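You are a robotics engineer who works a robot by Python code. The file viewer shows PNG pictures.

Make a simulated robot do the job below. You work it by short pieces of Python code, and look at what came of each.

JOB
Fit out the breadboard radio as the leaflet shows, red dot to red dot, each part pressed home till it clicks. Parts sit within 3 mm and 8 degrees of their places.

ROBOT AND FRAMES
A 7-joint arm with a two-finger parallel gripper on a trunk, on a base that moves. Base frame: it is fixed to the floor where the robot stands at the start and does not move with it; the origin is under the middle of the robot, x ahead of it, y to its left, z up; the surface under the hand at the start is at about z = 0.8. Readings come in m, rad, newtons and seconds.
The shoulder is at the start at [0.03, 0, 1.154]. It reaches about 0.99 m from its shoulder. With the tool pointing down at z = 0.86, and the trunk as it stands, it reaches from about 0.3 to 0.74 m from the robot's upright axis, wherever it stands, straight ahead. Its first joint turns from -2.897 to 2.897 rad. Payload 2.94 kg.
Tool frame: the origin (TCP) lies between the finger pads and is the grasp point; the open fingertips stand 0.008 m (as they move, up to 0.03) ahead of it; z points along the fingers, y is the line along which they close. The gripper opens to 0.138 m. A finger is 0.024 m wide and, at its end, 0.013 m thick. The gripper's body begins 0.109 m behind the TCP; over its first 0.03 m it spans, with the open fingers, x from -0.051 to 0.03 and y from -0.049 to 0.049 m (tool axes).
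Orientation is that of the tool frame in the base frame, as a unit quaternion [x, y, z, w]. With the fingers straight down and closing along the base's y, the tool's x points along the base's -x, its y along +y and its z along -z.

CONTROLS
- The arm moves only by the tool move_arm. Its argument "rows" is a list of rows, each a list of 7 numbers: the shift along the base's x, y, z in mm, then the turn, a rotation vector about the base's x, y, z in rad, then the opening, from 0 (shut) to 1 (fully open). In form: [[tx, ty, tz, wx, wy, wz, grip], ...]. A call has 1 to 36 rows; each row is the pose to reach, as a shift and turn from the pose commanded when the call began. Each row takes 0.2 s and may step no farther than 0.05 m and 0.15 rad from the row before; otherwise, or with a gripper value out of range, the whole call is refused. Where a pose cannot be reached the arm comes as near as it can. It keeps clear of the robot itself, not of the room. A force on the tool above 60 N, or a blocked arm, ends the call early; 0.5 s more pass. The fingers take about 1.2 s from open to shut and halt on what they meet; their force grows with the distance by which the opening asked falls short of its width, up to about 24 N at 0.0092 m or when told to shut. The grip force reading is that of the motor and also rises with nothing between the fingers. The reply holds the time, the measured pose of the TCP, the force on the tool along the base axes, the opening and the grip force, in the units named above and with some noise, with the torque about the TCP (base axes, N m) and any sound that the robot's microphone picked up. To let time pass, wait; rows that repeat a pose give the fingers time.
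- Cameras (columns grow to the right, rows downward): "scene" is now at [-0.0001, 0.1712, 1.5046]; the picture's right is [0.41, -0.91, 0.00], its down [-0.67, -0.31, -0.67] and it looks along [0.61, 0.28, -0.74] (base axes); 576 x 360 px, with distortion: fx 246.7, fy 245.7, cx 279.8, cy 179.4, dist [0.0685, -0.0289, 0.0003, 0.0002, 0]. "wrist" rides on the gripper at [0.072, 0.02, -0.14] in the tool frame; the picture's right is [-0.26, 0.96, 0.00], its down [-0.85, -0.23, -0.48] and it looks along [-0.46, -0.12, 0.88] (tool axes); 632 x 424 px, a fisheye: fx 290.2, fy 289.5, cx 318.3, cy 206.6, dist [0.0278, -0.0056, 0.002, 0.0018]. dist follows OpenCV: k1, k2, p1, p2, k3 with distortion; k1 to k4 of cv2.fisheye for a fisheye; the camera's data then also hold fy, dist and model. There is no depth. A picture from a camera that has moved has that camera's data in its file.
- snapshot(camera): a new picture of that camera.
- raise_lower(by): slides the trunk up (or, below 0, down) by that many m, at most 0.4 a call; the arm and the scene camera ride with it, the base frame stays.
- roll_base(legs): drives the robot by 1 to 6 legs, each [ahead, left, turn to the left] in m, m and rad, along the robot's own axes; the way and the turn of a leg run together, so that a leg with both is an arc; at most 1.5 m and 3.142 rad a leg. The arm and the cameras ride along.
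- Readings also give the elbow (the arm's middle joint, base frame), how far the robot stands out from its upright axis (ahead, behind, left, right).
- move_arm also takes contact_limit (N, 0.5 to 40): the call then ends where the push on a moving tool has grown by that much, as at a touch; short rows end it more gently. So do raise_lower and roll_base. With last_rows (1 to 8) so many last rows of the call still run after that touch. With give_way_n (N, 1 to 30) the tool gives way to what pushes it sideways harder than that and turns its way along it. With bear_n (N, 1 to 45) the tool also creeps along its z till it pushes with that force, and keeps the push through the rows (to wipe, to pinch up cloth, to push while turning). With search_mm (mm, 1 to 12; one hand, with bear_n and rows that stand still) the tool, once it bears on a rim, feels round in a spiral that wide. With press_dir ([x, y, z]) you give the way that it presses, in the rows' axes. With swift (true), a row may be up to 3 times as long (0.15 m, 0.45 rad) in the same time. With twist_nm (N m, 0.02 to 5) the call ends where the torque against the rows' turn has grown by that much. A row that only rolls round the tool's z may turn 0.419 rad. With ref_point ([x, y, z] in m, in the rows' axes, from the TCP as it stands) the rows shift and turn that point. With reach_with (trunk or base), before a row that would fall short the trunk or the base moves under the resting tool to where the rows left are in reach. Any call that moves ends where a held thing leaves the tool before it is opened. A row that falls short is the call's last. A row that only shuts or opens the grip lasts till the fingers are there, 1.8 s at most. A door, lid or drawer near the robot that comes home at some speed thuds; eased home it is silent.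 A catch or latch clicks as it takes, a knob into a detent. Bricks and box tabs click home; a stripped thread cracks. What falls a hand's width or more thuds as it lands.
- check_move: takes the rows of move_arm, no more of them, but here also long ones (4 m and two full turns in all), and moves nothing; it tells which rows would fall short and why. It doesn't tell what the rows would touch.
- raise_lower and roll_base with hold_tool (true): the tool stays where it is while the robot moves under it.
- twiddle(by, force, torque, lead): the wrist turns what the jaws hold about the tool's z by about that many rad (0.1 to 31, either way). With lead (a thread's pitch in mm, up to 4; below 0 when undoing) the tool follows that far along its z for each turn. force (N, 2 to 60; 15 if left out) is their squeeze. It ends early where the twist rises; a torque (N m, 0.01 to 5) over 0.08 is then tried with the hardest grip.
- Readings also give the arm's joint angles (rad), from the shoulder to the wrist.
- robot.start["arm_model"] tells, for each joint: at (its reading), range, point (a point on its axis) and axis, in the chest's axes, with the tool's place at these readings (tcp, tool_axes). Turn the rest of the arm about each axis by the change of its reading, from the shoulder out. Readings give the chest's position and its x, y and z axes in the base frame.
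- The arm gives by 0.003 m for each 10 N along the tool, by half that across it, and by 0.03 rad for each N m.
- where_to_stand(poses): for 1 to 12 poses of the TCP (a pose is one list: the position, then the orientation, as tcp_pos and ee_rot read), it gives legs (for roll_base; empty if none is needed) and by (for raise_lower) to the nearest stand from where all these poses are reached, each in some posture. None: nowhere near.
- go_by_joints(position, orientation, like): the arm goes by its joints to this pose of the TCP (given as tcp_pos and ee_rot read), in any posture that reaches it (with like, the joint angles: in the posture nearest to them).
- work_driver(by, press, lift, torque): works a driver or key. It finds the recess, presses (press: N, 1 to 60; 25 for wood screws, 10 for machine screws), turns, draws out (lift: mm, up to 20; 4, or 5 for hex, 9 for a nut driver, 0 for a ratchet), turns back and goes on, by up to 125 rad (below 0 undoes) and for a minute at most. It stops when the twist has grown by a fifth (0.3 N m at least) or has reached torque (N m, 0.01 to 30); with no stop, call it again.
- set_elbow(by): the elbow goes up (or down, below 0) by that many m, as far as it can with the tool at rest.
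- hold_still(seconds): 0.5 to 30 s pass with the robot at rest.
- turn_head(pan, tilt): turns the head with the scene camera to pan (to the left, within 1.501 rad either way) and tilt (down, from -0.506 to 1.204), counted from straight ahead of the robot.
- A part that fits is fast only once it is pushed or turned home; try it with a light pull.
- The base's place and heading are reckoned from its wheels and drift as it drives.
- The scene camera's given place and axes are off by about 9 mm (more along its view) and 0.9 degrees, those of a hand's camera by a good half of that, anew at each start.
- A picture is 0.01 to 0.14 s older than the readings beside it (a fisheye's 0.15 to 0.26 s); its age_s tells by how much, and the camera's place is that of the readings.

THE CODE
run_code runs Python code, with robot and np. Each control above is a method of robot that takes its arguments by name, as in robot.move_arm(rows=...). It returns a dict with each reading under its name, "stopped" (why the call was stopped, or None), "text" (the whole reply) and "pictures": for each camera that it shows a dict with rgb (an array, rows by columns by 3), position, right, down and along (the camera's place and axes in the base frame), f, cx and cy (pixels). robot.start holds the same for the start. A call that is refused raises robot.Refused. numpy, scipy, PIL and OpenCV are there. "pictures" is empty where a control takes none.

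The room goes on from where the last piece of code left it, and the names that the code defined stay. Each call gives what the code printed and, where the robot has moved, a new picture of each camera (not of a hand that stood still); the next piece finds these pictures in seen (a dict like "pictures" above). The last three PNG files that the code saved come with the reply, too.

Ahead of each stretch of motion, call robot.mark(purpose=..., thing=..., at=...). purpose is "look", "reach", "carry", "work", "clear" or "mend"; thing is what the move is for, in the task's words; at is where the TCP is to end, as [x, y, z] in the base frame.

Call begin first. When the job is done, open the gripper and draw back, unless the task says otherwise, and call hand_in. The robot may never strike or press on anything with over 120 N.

Request:
begin()

```text
The code runs in /workdir/runs/start0.
time_s: 0.0
tcp_pos: [0.4628, -0.0905, 1.1305]
ee_rot: [0.0, 1.0, 0.0, 0.0]
contact_force: [0.3, -0.3, 0.0]
torque: [-0.01, 0.01, -0.02]
gripper_width: 0.1377
gripper_force: 0.1
joint angles: [0.319, 0.199, 0.131, 1.751, -0.028, 1.192, -0.182]
elbow: [0.1317, -0.0298, 1.499]
trunk travel left (down, up): [-0.374, 0.08]
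robot x, y, heading: [0.0035, -0.0011, -0.002]
stands out: [0.514, 0.283, 0.283, 0.283]
chest position: [0.0004, -0.0, 1.1535]
chest axes: [[1.0, 0.0, 0.0], [0.0, 1.0, 0.0], [0.0, 0.0, 1.0]]
head pan, tilt: [0.426, 0.833]
at 0 s; pictures: scene, wrist
```

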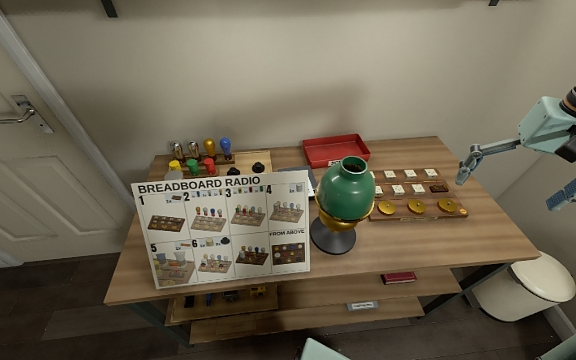

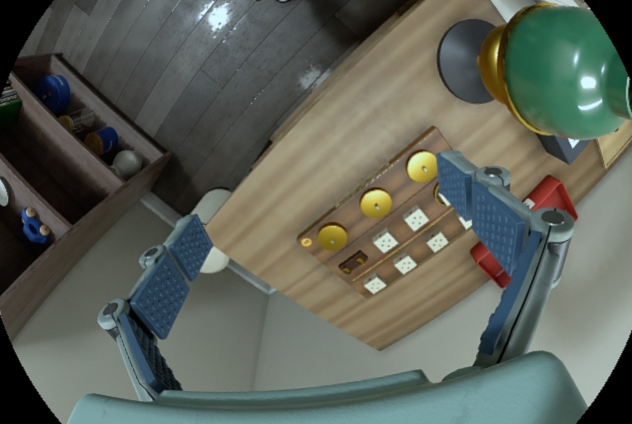

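```python
from PIL import Image
import cv2
print(robot.start.keys())
for k,v in robot.start['pictures'].items():
    print(k, {a:(b if a!='rgb' else b.shape) for a,b in v.items()})
print(robot.start['arm_model'])
def crop(p, box, s, name):
    im=Image.fromarray(p['rgb'] if isinstance(p,dict) else p).crop(box)
    im=im.resize((int(im.width*s),int(im.height*s)),Image.LANCZOS); im.save(name)
P=robot.start['pictures']
crop(P['scene'],(120,160,330,300),6,'a.png')
crop(P['scene'],(150,120,390,220),5,'b.png')
crop(P['wrist'],(280,110,500,310),5,'c.png')
```

```text
dict_keys(['stopped', 'text', 'time_s', 'tcp_pos', 'ee_rot', 'contact_force', 'torque', 'gripper_width', 'gripper_force', 'joint angles', 'elbow', 'trunk travel left (down, up)', 'robot x, y, heading', 'stands out', 'chest position', 'chest axes', 'head pan, tilt', 'pictures', 'arm_model'])
scene {'position': array([-1.0000e-04,  1.7120e-01,  1.5046e+00]), 'right': array([ 0.4128, -0.9108,  0.    ]), 'down': array([-0.6736, -0.3053, -0.6731]), 'along': array([ 0.6131,  0.2779, -0.7396]), 'f': 246.7, 'cx': 279.8, 'cy': 179.4, 'fy': 245.7, 'dist': array([ 0.0685, -0.0289,  0.0003,  0.0002,  0.    ]), 'model': 'radial', 'age_s': 0.035, 'rgb': (360, 576, 3)}
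wrist {'position': array([ 0.39  , -0.0717,  1.2709]), 'right': array([ 2.621e-01,  9.650e-01, -2.000e-04]), 'down': array([ 0.849 , -0.2305,  0.4755]), 'along': array([ 0.4589, -0.1247, -0.8797]), 'f': 290.2, 'cx': 318.3, 'cy': 206.6, 'fy': 289.5, 'dist': array([ 0.0278, -0.0056,  0.002 ,  0.0018]), 'model': 'fisheye', 'age_s': 0.185, 'rgb': (424, 632, 3)}
{'at': [0.32027, 0.19949, 0.1309, 1.75126, -0.02793, 1.19258, -0.18151], 'range': [[-2.86234, 2.86234], [-1.46608, 2.05949], [-2.56563, 2.56563], [0.03491, 2.56563], [-2.86234, 2.86234], [-2.00713, 2.00713], [-3.00197, 3.00197]], 'point': [[0.03, 0.0, -0.14], [0.03, 0.0, 0.0], [0.0503, -0.0067, 0.1059], [0.1307, -0.0287, 0.3461], [0.2453, -0.0507, 0.3366], [0.4628, -0.0906, 0.2487], [0.4628, -0.0906, 0.1787]], 'axis': [[0.0, 0.0, -1.0], [0.3148, 0.9492, 0.0], [0.1881, -0.0624, 0.9802], [0.1906, 0.9813, 0.0259], [0.9141, -0.1678, -0.3692], [0.1806, 0.9836, -0.0001], [0.0, -0.0001, -1.0]], 'slides': [False, False, False, False, False, False, False], 'tcp': [0.4628, -0.0907, -0.0233], 'tool_axes': [[-1.0, 0.0001, 0.0], [0.0001, 1.0, -0.0001], [0.0, -0.0001, -1.0]]}
at 0 s; pictures: a.png, b.png, c.png
```

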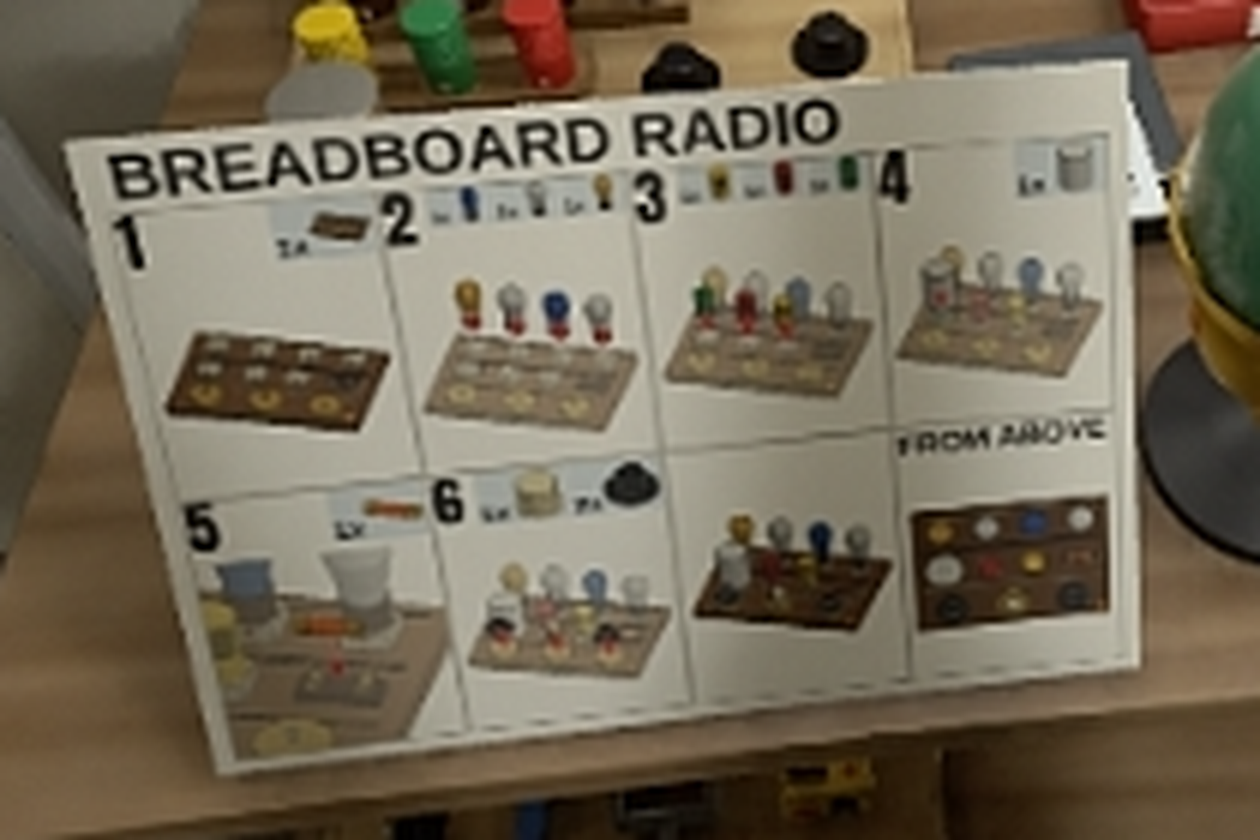

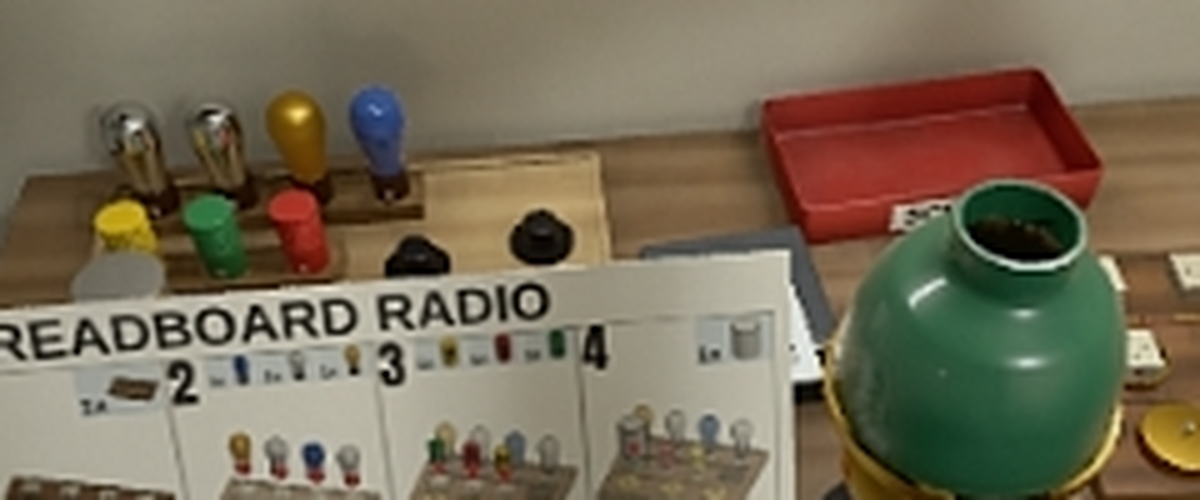

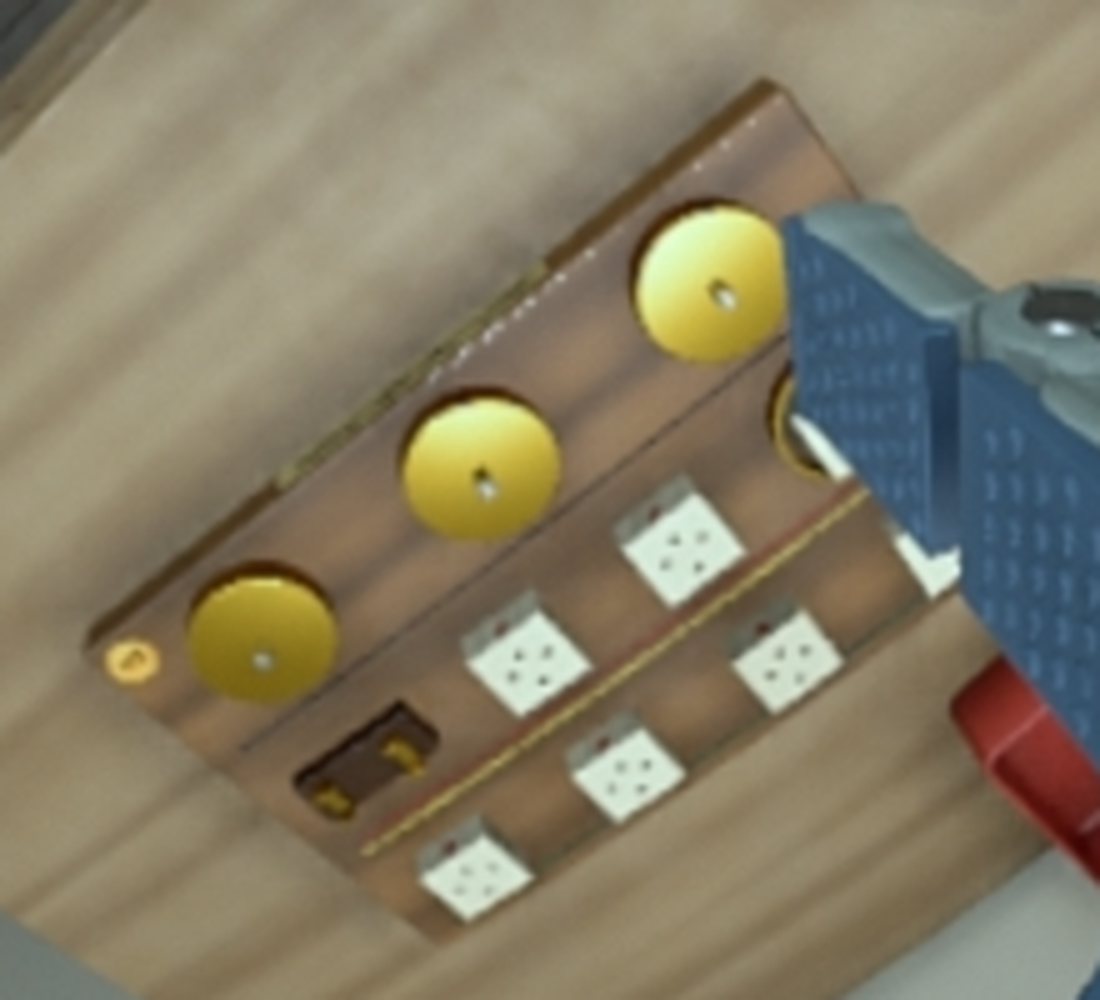

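```python
from scipy.spatial.transform import Rotation as Rot
def Kof(p): return np.array([[p['f'],0,p['cx']],[0,p.get('fy',p['f']),p['cy']],[0,0,1.]])
def Rof(p): return np.array([p['right'],p['down'],p['along']]).T
def ray(p,uv):
    uv=np.array(uv,float).reshape(-1,1,2)
    if p['model']=='fisheye': n=cv2.fisheye.undistortPoints(uv,Kof(p),np.array(p['dist']))
    else: n=cv2.undistortPoints(uv,Kof(p),np.array(p['dist']))
    n=n.reshape(-1,2); d=np.c_[n,np.ones(len(n))]@Rof(p).T
    return d/np.linalg.norm(d,axis=1,keepdims=True)
def hit(p,uv,z):
    d=ray(p,uv); o=np.array(p['position']); return o+d*((z-o[2])/d[:,2])[:,None]
def proj(p,X):
    X=np.array(X,float).reshape(-1,3); c=(X-np.array(p['position']))@Rof(p)
    if p['model']=='fisheye':
        r=np.hypot(c[:,0],c[:,1])+1e-12; th=np.arctan2(r,c[:,2]); k=p['dist']
        td=th*(1+k[0]*th**2+k[1]*th**4+k[2]*th**6+k[3]*th**8)
        return np.c_[p['f']*td*c[:,0]/r+p['cx'],p['fy']*td*c[:,1]/r+p['cy']]
    x=c[:,0]/c[:,2];y=c[:,1]/c[:,2];r2=x*x+y*y;k1,k2,p1,p2,k3=p['dist']
    f=1+k1*r2+k2*r2**2+k3*r2**3
    return np.c_[p['f']*(x*f+2*p1*x*y+p2*(r2+2*x*x))+p['cx'],p['fy']*(y*f+p1*(r2+2*y*y)+2*p2*x*y)+p['cy']]
def avg(cam,n=8):
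    ps=[robot.snapshot(camera=cam)['pictures'][cam] for i in range(n)]
    p=dict(ps[-1]); p['rgb']=np.clip(np.mean([q['rgb'].astype(float) for q in ps],0)+.5,0,255).astype(np.uint8)
    for k in ['position','right','down','along']: p[k]=np.mean([q[k] for q in ps],0)
    return p
np.set_printoptions(precision=4,suppress=True,linewidth=150)
S0=avg('scene'); W0=avg('wrist')
print('table', hit(S0,[(105,303),(540,257),(437,136),(155,155)],0.8))
print('board', hit(S0,[(371,220),(468,215),(447,181)],0.815))
print('discs', hit(S0,[(386,207),(417,205),(448,204)],0.82))
print('discs w', hit(W0,[(422,166),(376,203),(332,237)],0.82))
print('vase base', hit(S0,[(333,236)],0.8))
print('leaf bottom', hit(S0,[(156,289),(310,271)],0.8))
print('valves', hit(S0,[(181,161),(197,160),(212,159),(228,158)],0.82))
print('red tray', hit(S0,[(311,168),(368,161)],0.8))
def ortho(p,c,size,z,res=0.0005,ang=0.0):
    # top view: image up = direction ang; 
    nx=int(size[0]/res); ny=int(size[1]/res)
    u=np.array([np.cos(ang),np.sin(ang),0]); r=np.array([np.sin(ang),-np.cos(ang),0])
    J,I=np.meshgrid(np.arange(nx),np.arange(ny))
    X=np.array([c[0],c[1],z])+((J-nx/2)*res)[...,None]*r-((I-ny/2)*res)[...,None]*u
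    uv=proj(p,X.reshape(-1,3)).reshape(ny,nx,2).astype(np.float32)
    return cv2.remap(p['rgb'],uv[...,0],uv[...,1],cv2.INTER_CUBIC)
Image.fromarray(ortho(S0,(0.5,0.3),(1.5,1.2),0.8,0.00125)).save('a.png')
crop(S0,(0,0,576,360),2.5,'b.png')
crop(S0,(120,160,330,300),6,'c.png')
```

```text
table [[ 0.0016  0.6689  0.8   ]
 [ 0.6175 -0.3793  0.8   ]
 [ 1.1148 -0.0958  0.8   ]
 [ 0.495   0.9677  0.8   ]]
board [[ 0.5307  0.0858  0.815 ]
 [ 0.6812 -0.1921  0.815 ]
 [ 0.8175 -0.1314  0.815 ]]
discs [[ 0.6001  0.0508  0.82  ]
 [ 0.6517 -0.0409  0.82  ]
 [ 0.6986 -0.1327  0.82  ]]
discs w [[ 0.5953  0.0567  0.82  ]
 [ 0.645  -0.0348  0.82  ]
 [ 0.6948 -0.1278  0.82  ]]
vase base [[0.4315 0.1814 0.8   ]]
leaf bottom [[0.0801 0.5747 0.8   ]
 [0.2955 0.2103 0.8   ]]
valves [[0.4956 0.828  0.82  ]
 [0.5266 0.7745 0.82  ]
 [0.5563 0.7238 0.82  ]
 [0.588  0.6687 0.82  ]]
red tray [[0.6926 0.3473 0.8   ]
 [0.827  0.1485 0.8   ]]
at 0 s; pictures: a.png, b.png, c.png
```

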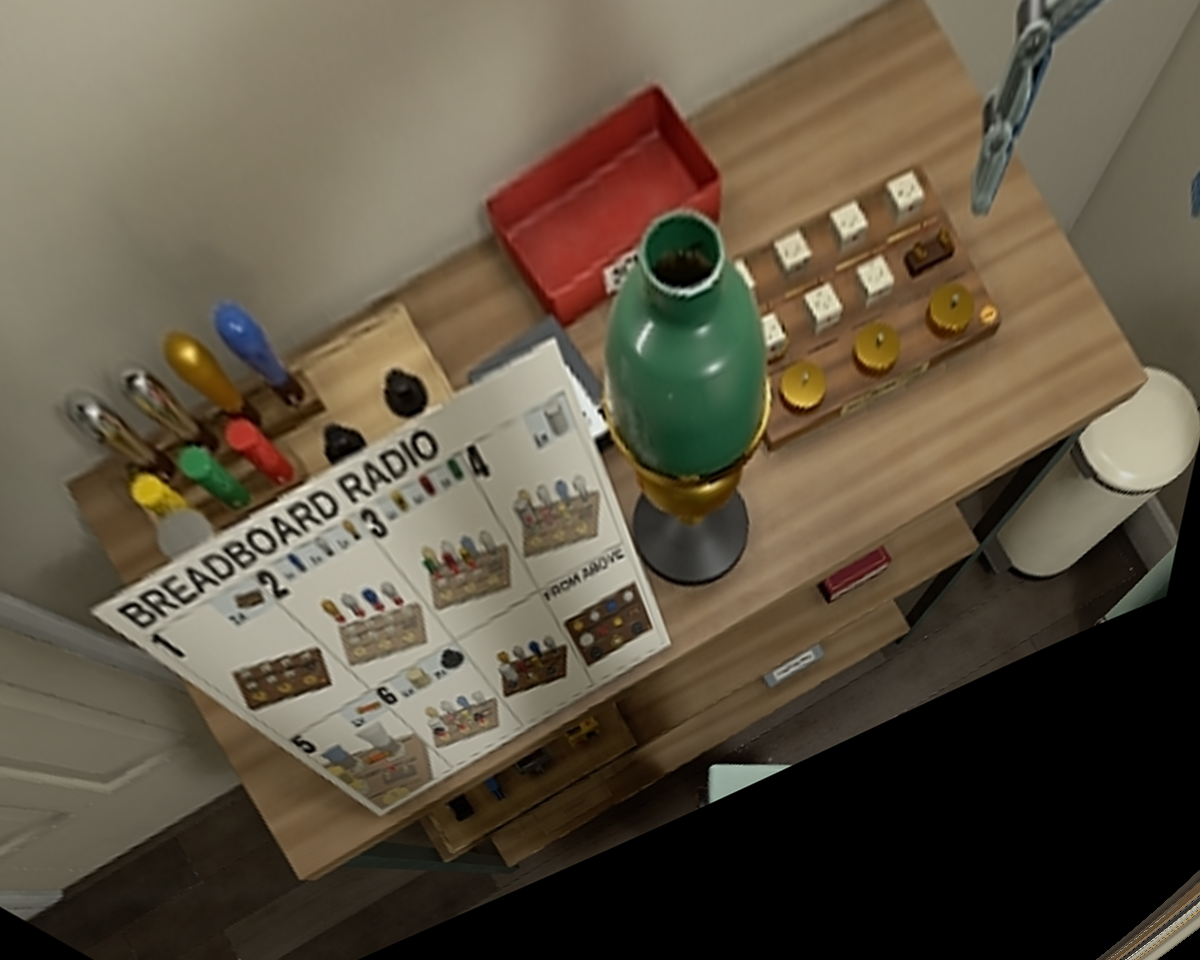

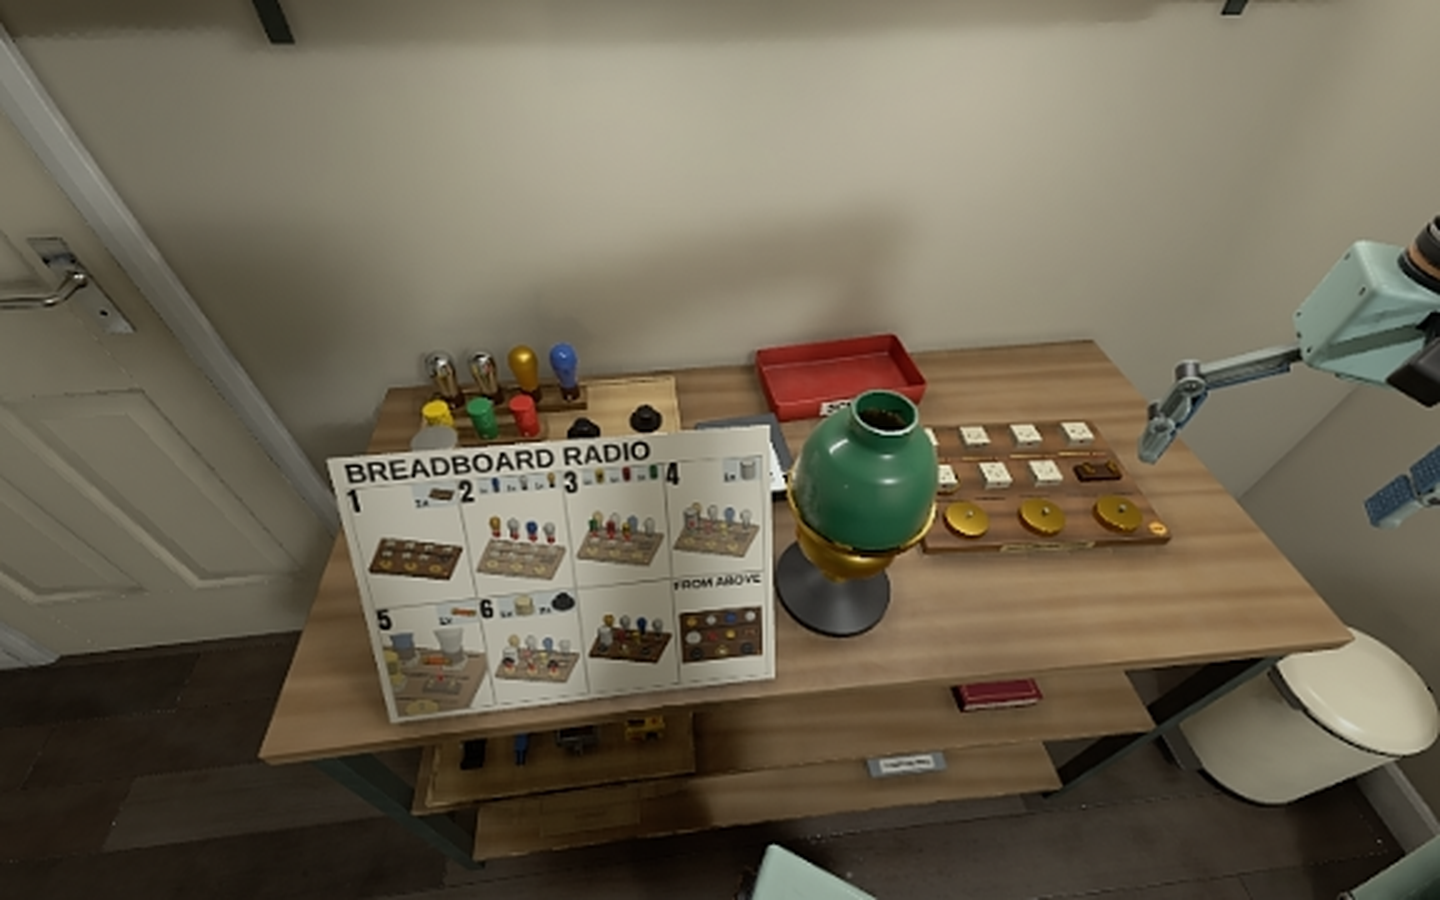

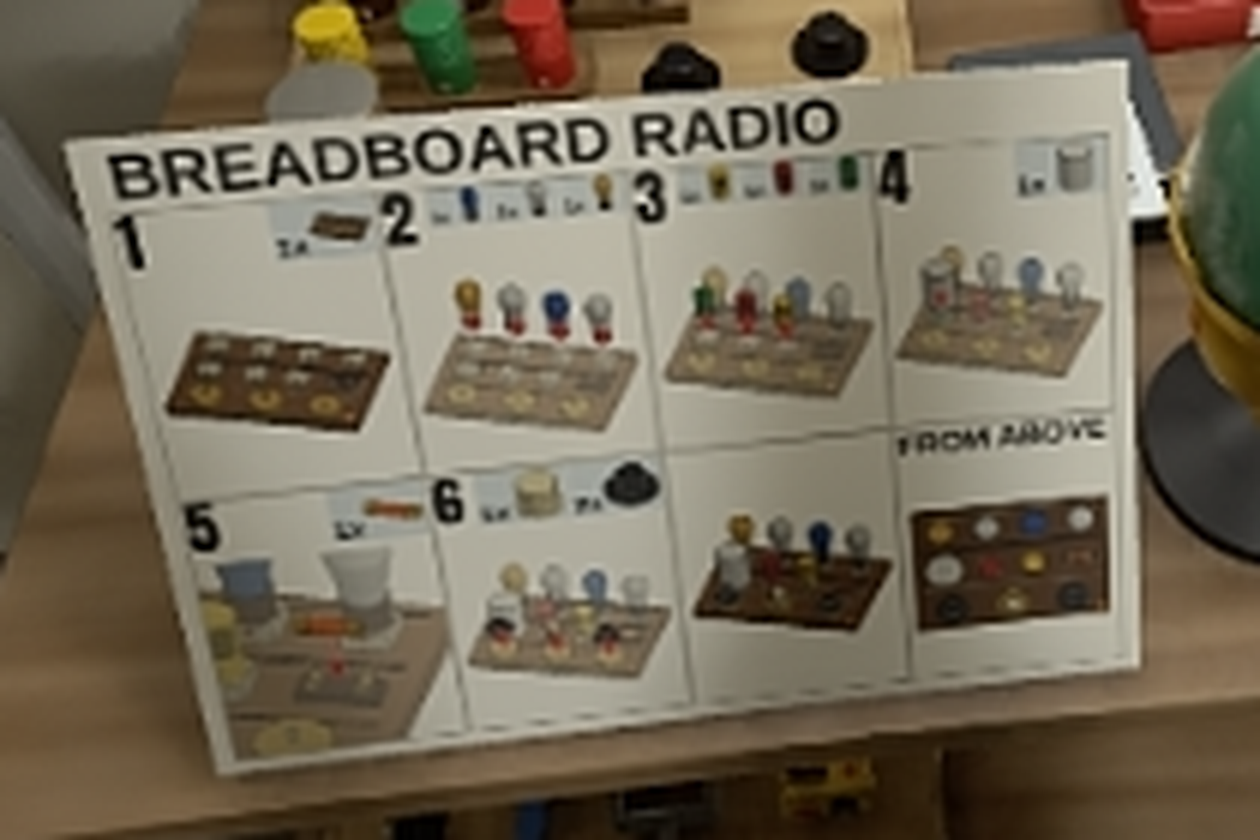

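```python
from scipy.optimize import least_squares
ANG=np.arctan2(0.506,0.862)
U=np.array([np.cos(ANG),np.sin(ANG),0]);V=np.array([-np.sin(ANG),np.cos(ANG),0]);Z=np.array([0,0,1.])
TB=np.array([U,V,Z])
def T(X): return np.array(X)@TB.T
def B(X): return np.array(X)@TB
def tri(obs):
    A=np.zeros((3,3));b=np.zeros(3)
    for p,uv in obs:
        d=ray(p,uv)[0];M=np.eye(3)-np.outer(d,d);A+=M;b+=M@np.array(p['position'])
    X=np.linalg.solve(A,b); return X,[ (proj(p,X)[0]-uv).round(1) for p,uv in obs]
for s,w in [((386,207),(422,166)),((417,205),(376,203)),((448,204),(332,237)),((540,257),(204,226)),((437,136),(380,351)),((463,211),(306,242)),((354,165),(634,96))]:
    X,e=tri([(S0,s),(W0,w)]);print(T(X),e)
for z in [1.05,1.1,1.12,1.15,1.18]: print(z,T(hit(S0,[(354,165)],z)))
print('vase base',T(hit(S0,[(333,235)],0.81)))
px=np.array([(156.5,289),(310,271),(308,170),(131,183)])
def f(q):
    o=np.array([q[0],q[1],0.803]);a=np.array([np.cos(q[2]),np.sin(q[2]),0]);n=np.cross(Z,a);up=np.cos(q[3])*Z+np.sin(q[3])*n
    X=np.array([o,o+a*q[4],o+a*q[4]+up*q[5],o+up*q[5]]);f.X=X
    return (proj(S0,X)-px).ravel()
r=least_squares(f,[0.08,0.57,-1.04,0.5,0.42,0.28]);print(r.x,r.fun);print(T(f.X))
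def quat(head,tilt):
    # head: heading of approach (rad, base), tilt: fingers lean forward by tilt
    R=Rot.from_euler('z',head)*Rot.from_euler('y',-tilt)*Rot.from_quat([0,1,0,0]); return R
for tl in [0,0.2,0.35,0.5]:
    poses=[list(B([0.83,v,0.89]))+list(quat(ANG,tl).as_quat()) for v in (0.28,0.46)]
    print(tl,robot.where_to_stand(poses=poses)['text'])
print(robot.start['robot x, y, heading'])
crop(S0,(100,240,576,360),3,'a.png')
crop(W0,(0,0,632,424),2,'b.png')
```

```text
[ 0.5352 -0.2527  0.8324] [array([-0. , -0.1]), array([-0.1, -0. ])]
[ 0.5303 -0.353   0.8362] [array([0. , 0.1]), array([0.1, 0.1])]
[ 0.527  -0.456   0.8335] [array([-0.1, -0.1]), array([-0.2, -0.1])]
[ 0.3427 -0.6381  0.7987] [array([-1.5, -0.4]), array([-1.4,  0.2])]
[ 0.8967 -0.6305  0.8222] [array([ 0.7, -1.5]), array([-0.4, -2.4])]
[ 0.5127 -0.5121  0.8066] [array([-0.2, -0.2]), array([-0.4, -0.2])]
[ 0.475  -0.0644  1.1066] [array([-0. , -0.5]), array([-0.9, -1. ])]
1.05 [[ 0.5285 -0.0941  1.05  ]]
1.1 [[ 0.4799 -0.0675  1.1   ]]
1.12 [[ 0.4605 -0.0568  1.12  ]]
1.15 [[ 0.4313 -0.0409  1.15  ]]
1.18 [[ 0.4021 -0.0249  1.18  ]]
vase base [[ 0.462  -0.0599  0.81  ]]
[ 0.0806  0.5721 -1.0391  0.5256  0.4205  0.3014] [ 0.0089 -0.2018  0.1205  0.2026 -0.1025 -0.1928 -0.0146  0.1887]
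[[0.3591 0.4526 0.803 ]
 [0.3595 0.032  0.803 ]
 [0.5107 0.0322 1.0637]
 [0.5103 0.4527 1.0637]]
0 legs: [[0.075, 1.05, 0.0]]
by: 0.0
0.2 legs: [[0.075, 1.05, 0.0]]
by: 0.0
0.35 legs: [[0.075, 1.05, 0.0]]
by: 0.0
0.5 legs: [[0.075, 1.05, 0.0]]
by: 0.0
[0.0035, -0.0011, -0.002]
at 0 s; pictures: scene, wrist, a.png, b.png
```

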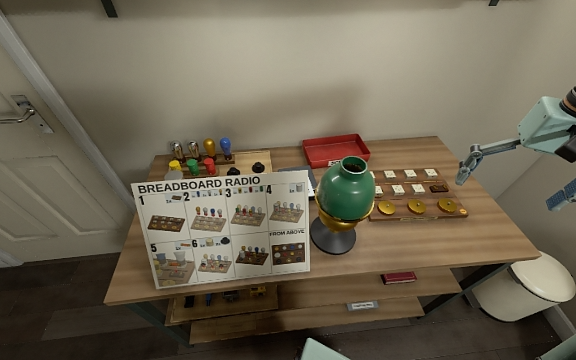

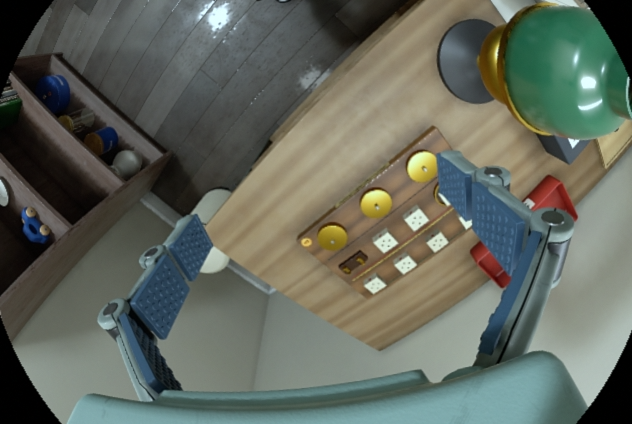

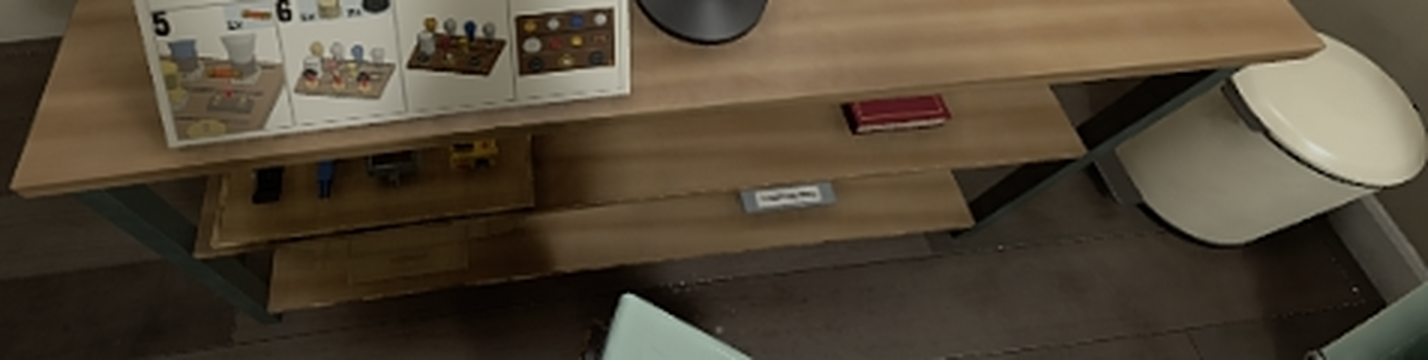

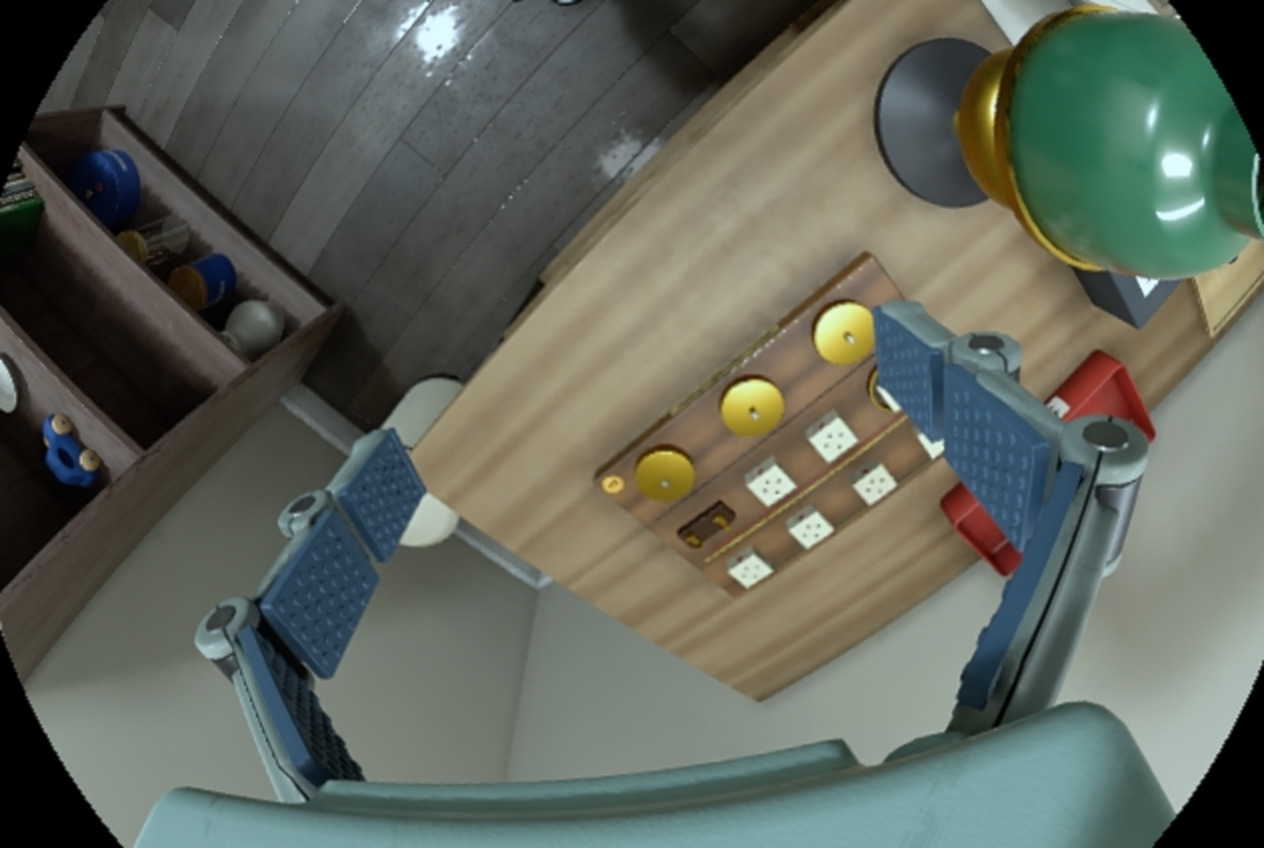

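```python
robot.mark(purpose="look",thing="room between the base and the table",at=[0.4628,-0.0905,1.1305])
r=robot.turn_head(pan=0.53,tilt=1.2);print(r['text'])
S1=avg('scene',4)
crop(S1,(0,0,576,360),2.5,'a.png')
print({k:v for k,v in S1.items() if k!='rgb'})
```

```text
time_s: 1.2
tcp_pos: [0.4628, -0.0905, 1.1305]
ee_rot: [0.0, 1.0, 0.0, 0.0]
contact_force: [0.8, 0.2, -0.9]
torque: [0.02, -0.01, -0.01]
gripper_width: 0.1377
gripper_force: 0.0
joint angles: [0.319, 0.199, 0.131, 1.751, -0.028, 1.192, -0.182]
elbow: [0.1317, -0.0298, 1.499]
trunk travel left (down, up): [-0.374, 0.08]
robot x, y, heading: [0.0035, -0.0011, -0.002]
stands out: [0.514, 0.283, 0.283, 0.283]
chest position: [0.0004, -0.0, 1.1535]
chest axes: [[1.0, 0.0, 0.0], [0.0, 1.0, 0.0], [0.0, 0.0, 1.0]]
head pan, tilt: [0.529, 1.199]
{'position': array([-0.0277,  0.1656,  1.4771]), 'right': array([ 0.5052, -0.863 ,  0.    ]), 'down': array([-0.8042, -0.4708, -0.3627]), 'along': array([ 0.313 ,  0.1832, -0.9319]), 'f': 246.7, 'cx': 279.8, 'cy': 179.4, 'fy': 245.7, 'dist': array([ 0.0685, -0.0289,  0.0003,  0.0002,  0.    ]), 'model': 'radial', 'age_s': 0.02}
at 1 s; pictures: scene, wrist, a.png
```

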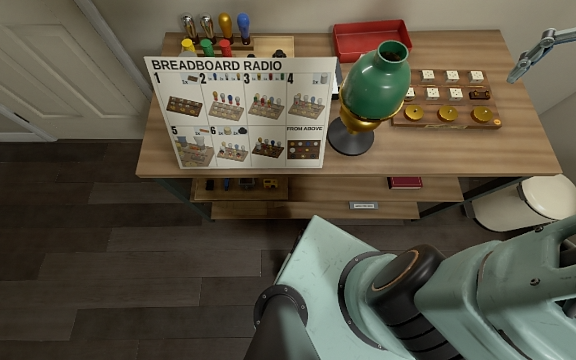

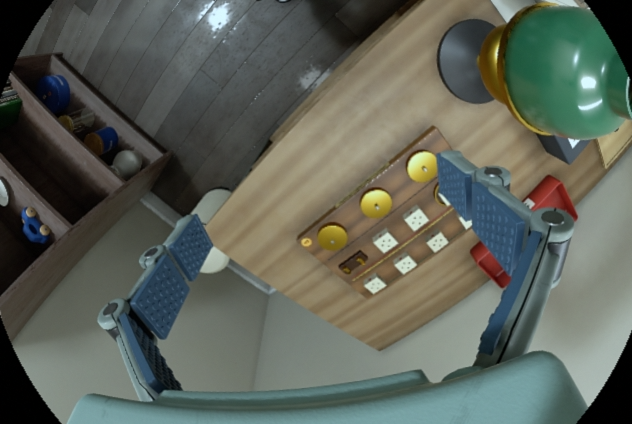

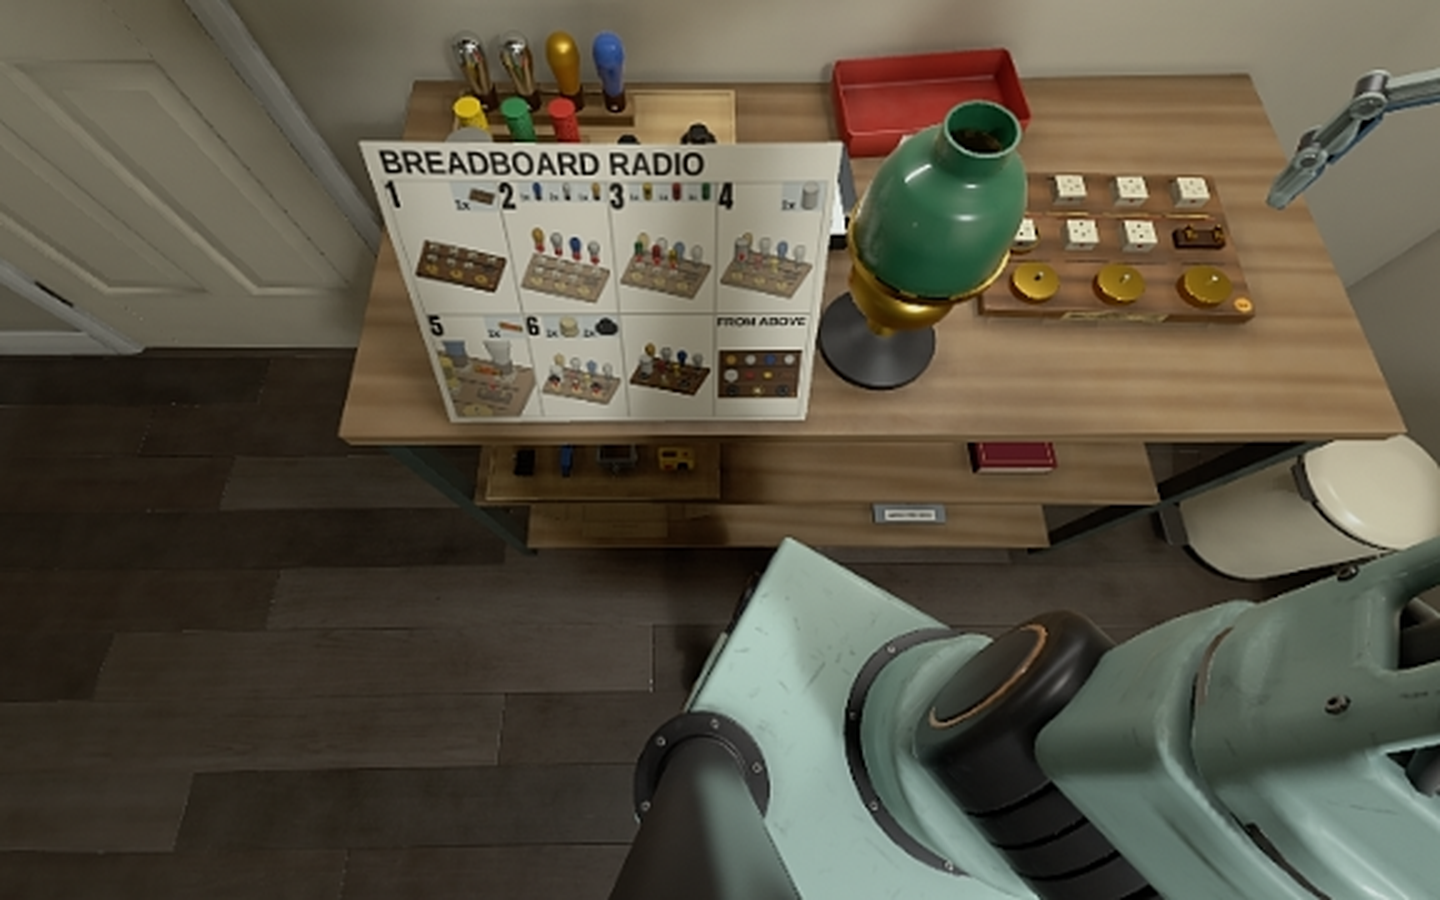

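```python
robot.mark(purpose="look",thing="wall shelf above the parts tray",at=[0.4628,-0.0905,1.1305])
r=robot.turn_head(pan=0.45,tilt=0.40)
S2=avg('scene',4)
crop(S2,(0,0,576,360),2.5,'a.png')
print({k:v for k,v in S2.items() if k!='rgb'})
def hitu(p,uv,u):
    d=T(ray(p,uv));o=T(p['position']);return o+d*((u-o[0])/d[:,0])[:,None]
print(hitu(S0,[(113,17),(493,5)],0.92))
print('leg',T(hit(S1,[(212,221),(415,221)],0)))
print('wall foot',T(hit(S1,[(20,141),(100,139)],0)))
print('edge',T(hit(S1,[(136,175),(562,173),(166,32),(500,30)],0.8)))
print('base sliver',hit(S1,[(300,230),(291,252),(276,282)],0.2))
```

```text
{'position': array([0.0141, 0.1803, 1.5468]), 'right': array([ 0.4339, -0.901 ,  0.    ]), 'down': array([-0.3507, -0.1689, -0.9211]), 'along': array([ 0.8299,  0.3997, -0.3892]), 'f': 246.7, 'cx': 279.8, 'cy': 179.4, 'fy': 245.7, 'dist': array([ 0.0685, -0.0289,  0.0003,  0.0002,  0.    ]), 'model': 'radial', 'age_s': 0.018}
[[ 0.92    0.5126  1.2905]
 [ 0.92   -0.5822  1.2892]]
leg [[ 0.3669  0.5626  0.    ]
 [ 0.3686 -0.6441  0.    ]]
wall foot [[0.909  1.8618 0.    ]
 [0.9267 1.3547 0.    ]]
edge [[ 0.3378  0.575   0.8   ]
 [ 0.3425 -0.6497  0.8   ]
 [ 0.9128  0.5777  0.8   ]
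 [ 0.9128 -0.6512  0.8   ]]
base sliver [[ 0.2124  0.1861  0.2   ]
 [ 0.0948  0.173   0.2   ]
 [-0.0594  0.1679  0.2   ]]
at 3 s; pictures: scene, wrist, a.png
```

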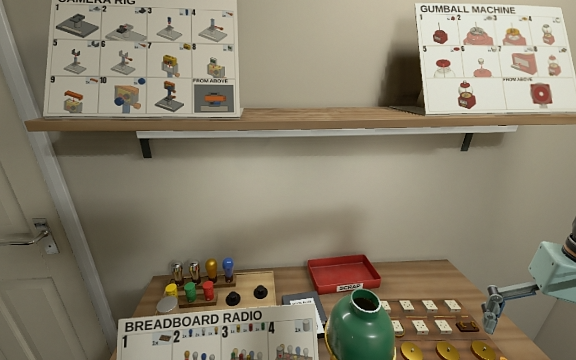

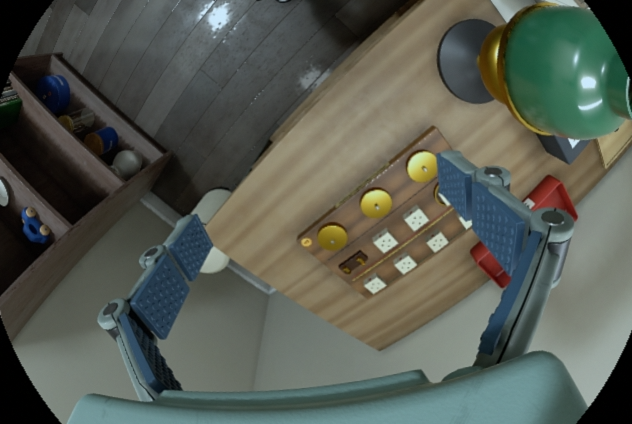

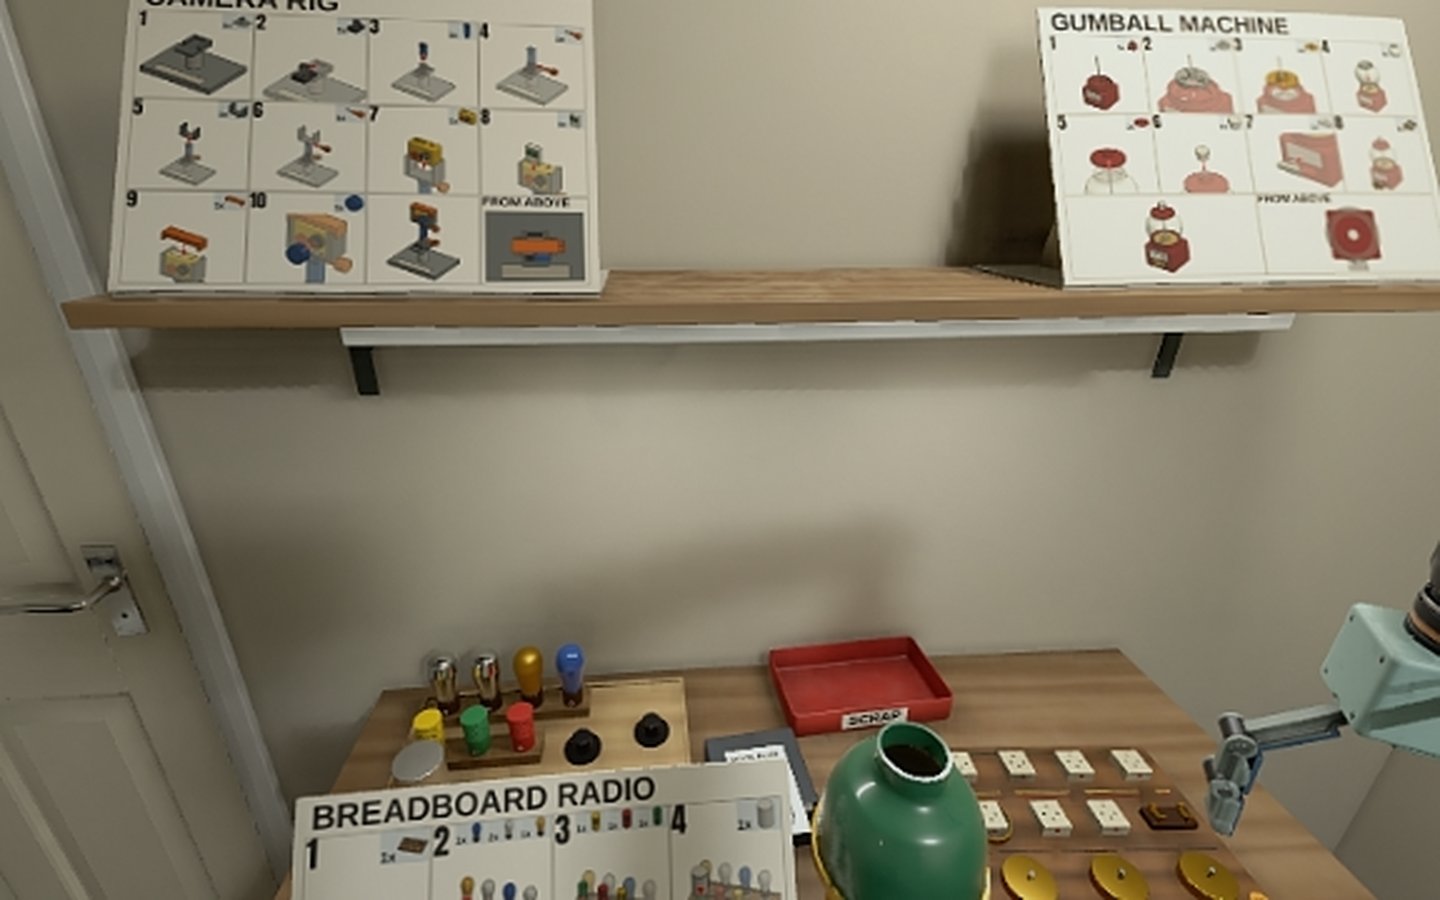

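```python
crop(S2,(0,90,200,170),7,'a.png')
crop(S2,(140,240,400,345),5.5,'b.png')
b=hitu(S2,[(316,107.6)],0.92);print('back',b)
zt=b[0,2]
f=T(hit(S2,[(316,116),(25,121.5)],zt));print('front',f)
print('front bottom',hitu(S2,[(316,128)],f[0,0]))
print('strip',hitu(S2,[(316,135),(137,138),(516,131)],f[0,0]+0.04))
print('bracket',hitu(S2,[(147,157),(465,150)],0.92))
px=np.array([(43.5,117),(240.5,116.5)])
for u in [0.62,0.65,0.68,0.7,0.72]:
    X=hitu(S2,px,u);print(u,X[0,1]-X[1,1],X[:,2])
AM=robot.start['arm_model']
def fk(q):
    R=np.eye(3);t=np.zeros(3);pts=[]
    for i in range(7):
        p=np.array(AM['point'][i]);a=np.array(AM['axis'][i]);a=a/np.linalg.norm(a)
        pts.append(R@p+t)
        Ri=Rot.from_rotvec(a*(q[i]-AM['at'][i])).as_matrix()
        t=t+R@(p-Ri@p);R=R@Ri
    return R@np.array(AM['tcp'])+t,R@np.array(AM['tool_axes']).T,np.array(pts)
print(fk(robot.start['joint angles']))
print(fk([0,0,0,0,0,0,0]))
for nm,a,b_ in [('blue base',(228.4,281),(227.3,157.5)),('sil base',(180.5,285),(182,160.5)),('knob r',(260.4,289),(258.5,165)),('red top',(208,284),(208.7,160.5))]:
    for z in (0.82,0.84,0.87): print(nm,z,T(hit(S2,[a],z)),T(hit(S0,[b_],z)))
```

```text
back [[ 0.92   -0.0359  1.4492]]
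front [[0.7459 0.002  1.4492]
 [0.6931 0.6406 1.4492]]
front bottom [[0.7459 0.0001 1.4183]]
strip [[ 0.7859 -0.0103  1.3906]
 [ 0.7859  0.4701  1.3896]
 [ 0.7859 -0.5968  1.3872]]
bracket [[ 0.92    0.5166  1.2955]
 [ 0.92   -0.5803  1.292 ]]
0.62 0.3597167529900563 [1.4692 1.4692]
0.65 0.38060758597715627 [1.4647 1.4647]
0.68 0.4014984189642562 [1.4602 1.4602]
0.7 0.41542564095565615 [1.4572 1.4572]
0.72 0.42935286294705616 [1.4542 1.4542]
(array([ 0.4632, -0.0902, -0.023 ]), array([[-1.    , -0.0018,  0.0013],
       [-0.0018,  1.    , -0.0005],
       [-0.0013, -0.0005, -1.    ]]), array([[ 0.03  ,  0.    , -0.14  ],
       [ 0.03  ,  0.    , -0.    ],
       [ 0.0503, -0.0067,  0.1059],
       [ 0.1306, -0.0285,  0.3462],
       [ 0.2452, -0.0504,  0.3367],
       [ 0.4628, -0.09  ,  0.249 ],
       [ 0.4629, -0.09  ,  0.179 ]]))
(array([ 0.03  , -0.0001,  0.9819]), array([[ 1.    , -0.0001,  0.    ],
       [ 0.0001,  1.    , -0.0001],
       [-0.    ,  0.0001,  1.    ]]), array([[ 0.03  ,  0.    , -0.14  ],
       [ 0.03  ,  0.    ,  0.    ],
       [ 0.03  ,  0.    ,  0.108 ],
       [ 0.0642, -0.    ,  0.36  ],
       [ 0.03  , -0.    ,  0.4719],
       [ 0.03  ,  0.    ,  0.7099],
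       [ 0.03  ,  0.    ,  0.7799]]))
blue base 0.82 [[0.8412 0.2838 0.82  ]] [[0.849  0.2819 0.82  ]]
blue base 0.84 [[0.8209 0.2801 0.84  ]] [[0.8267 0.278  0.84  ]]
blue base 0.87 [[0.7904 0.2745 0.87  ]] [[0.7933 0.2721 0.87  ]]
sil base 0.82 [[0.8392 0.4583 0.82  ]] [[0.8492 0.4597 0.82  ]]
sil base 0.84 [[0.8189 0.4498 0.84  ]] [[0.8269 0.4506 0.84  ]]
sil base 0.87 [[0.7886 0.437  0.87  ]] [[0.7935 0.4369 0.87  ]]
knob r 0.82 [[0.7925 0.163  0.82  ]] [[0.7921 0.158  0.82  ]]
knob r 0.84 [[0.7735 0.1626 0.84  ]] [[0.7715 0.1577 0.84  ]]
knob r 0.87 [[0.7451 0.162  0.87  ]] [[0.7406 0.1572 0.87  ]]
red top 0.82 [[0.8338 0.3579 0.82  ]] [[0.8386 0.355  0.82  ]]
red top 0.84 [[0.8137 0.3522 0.84  ]] [[0.8166 0.3489 0.84  ]]
red top 0.87 [[0.7836 0.3435 0.87  ]] [[0.7836 0.3398 0.87  ]]
at 3 s; pictures: a.png, b.png
```

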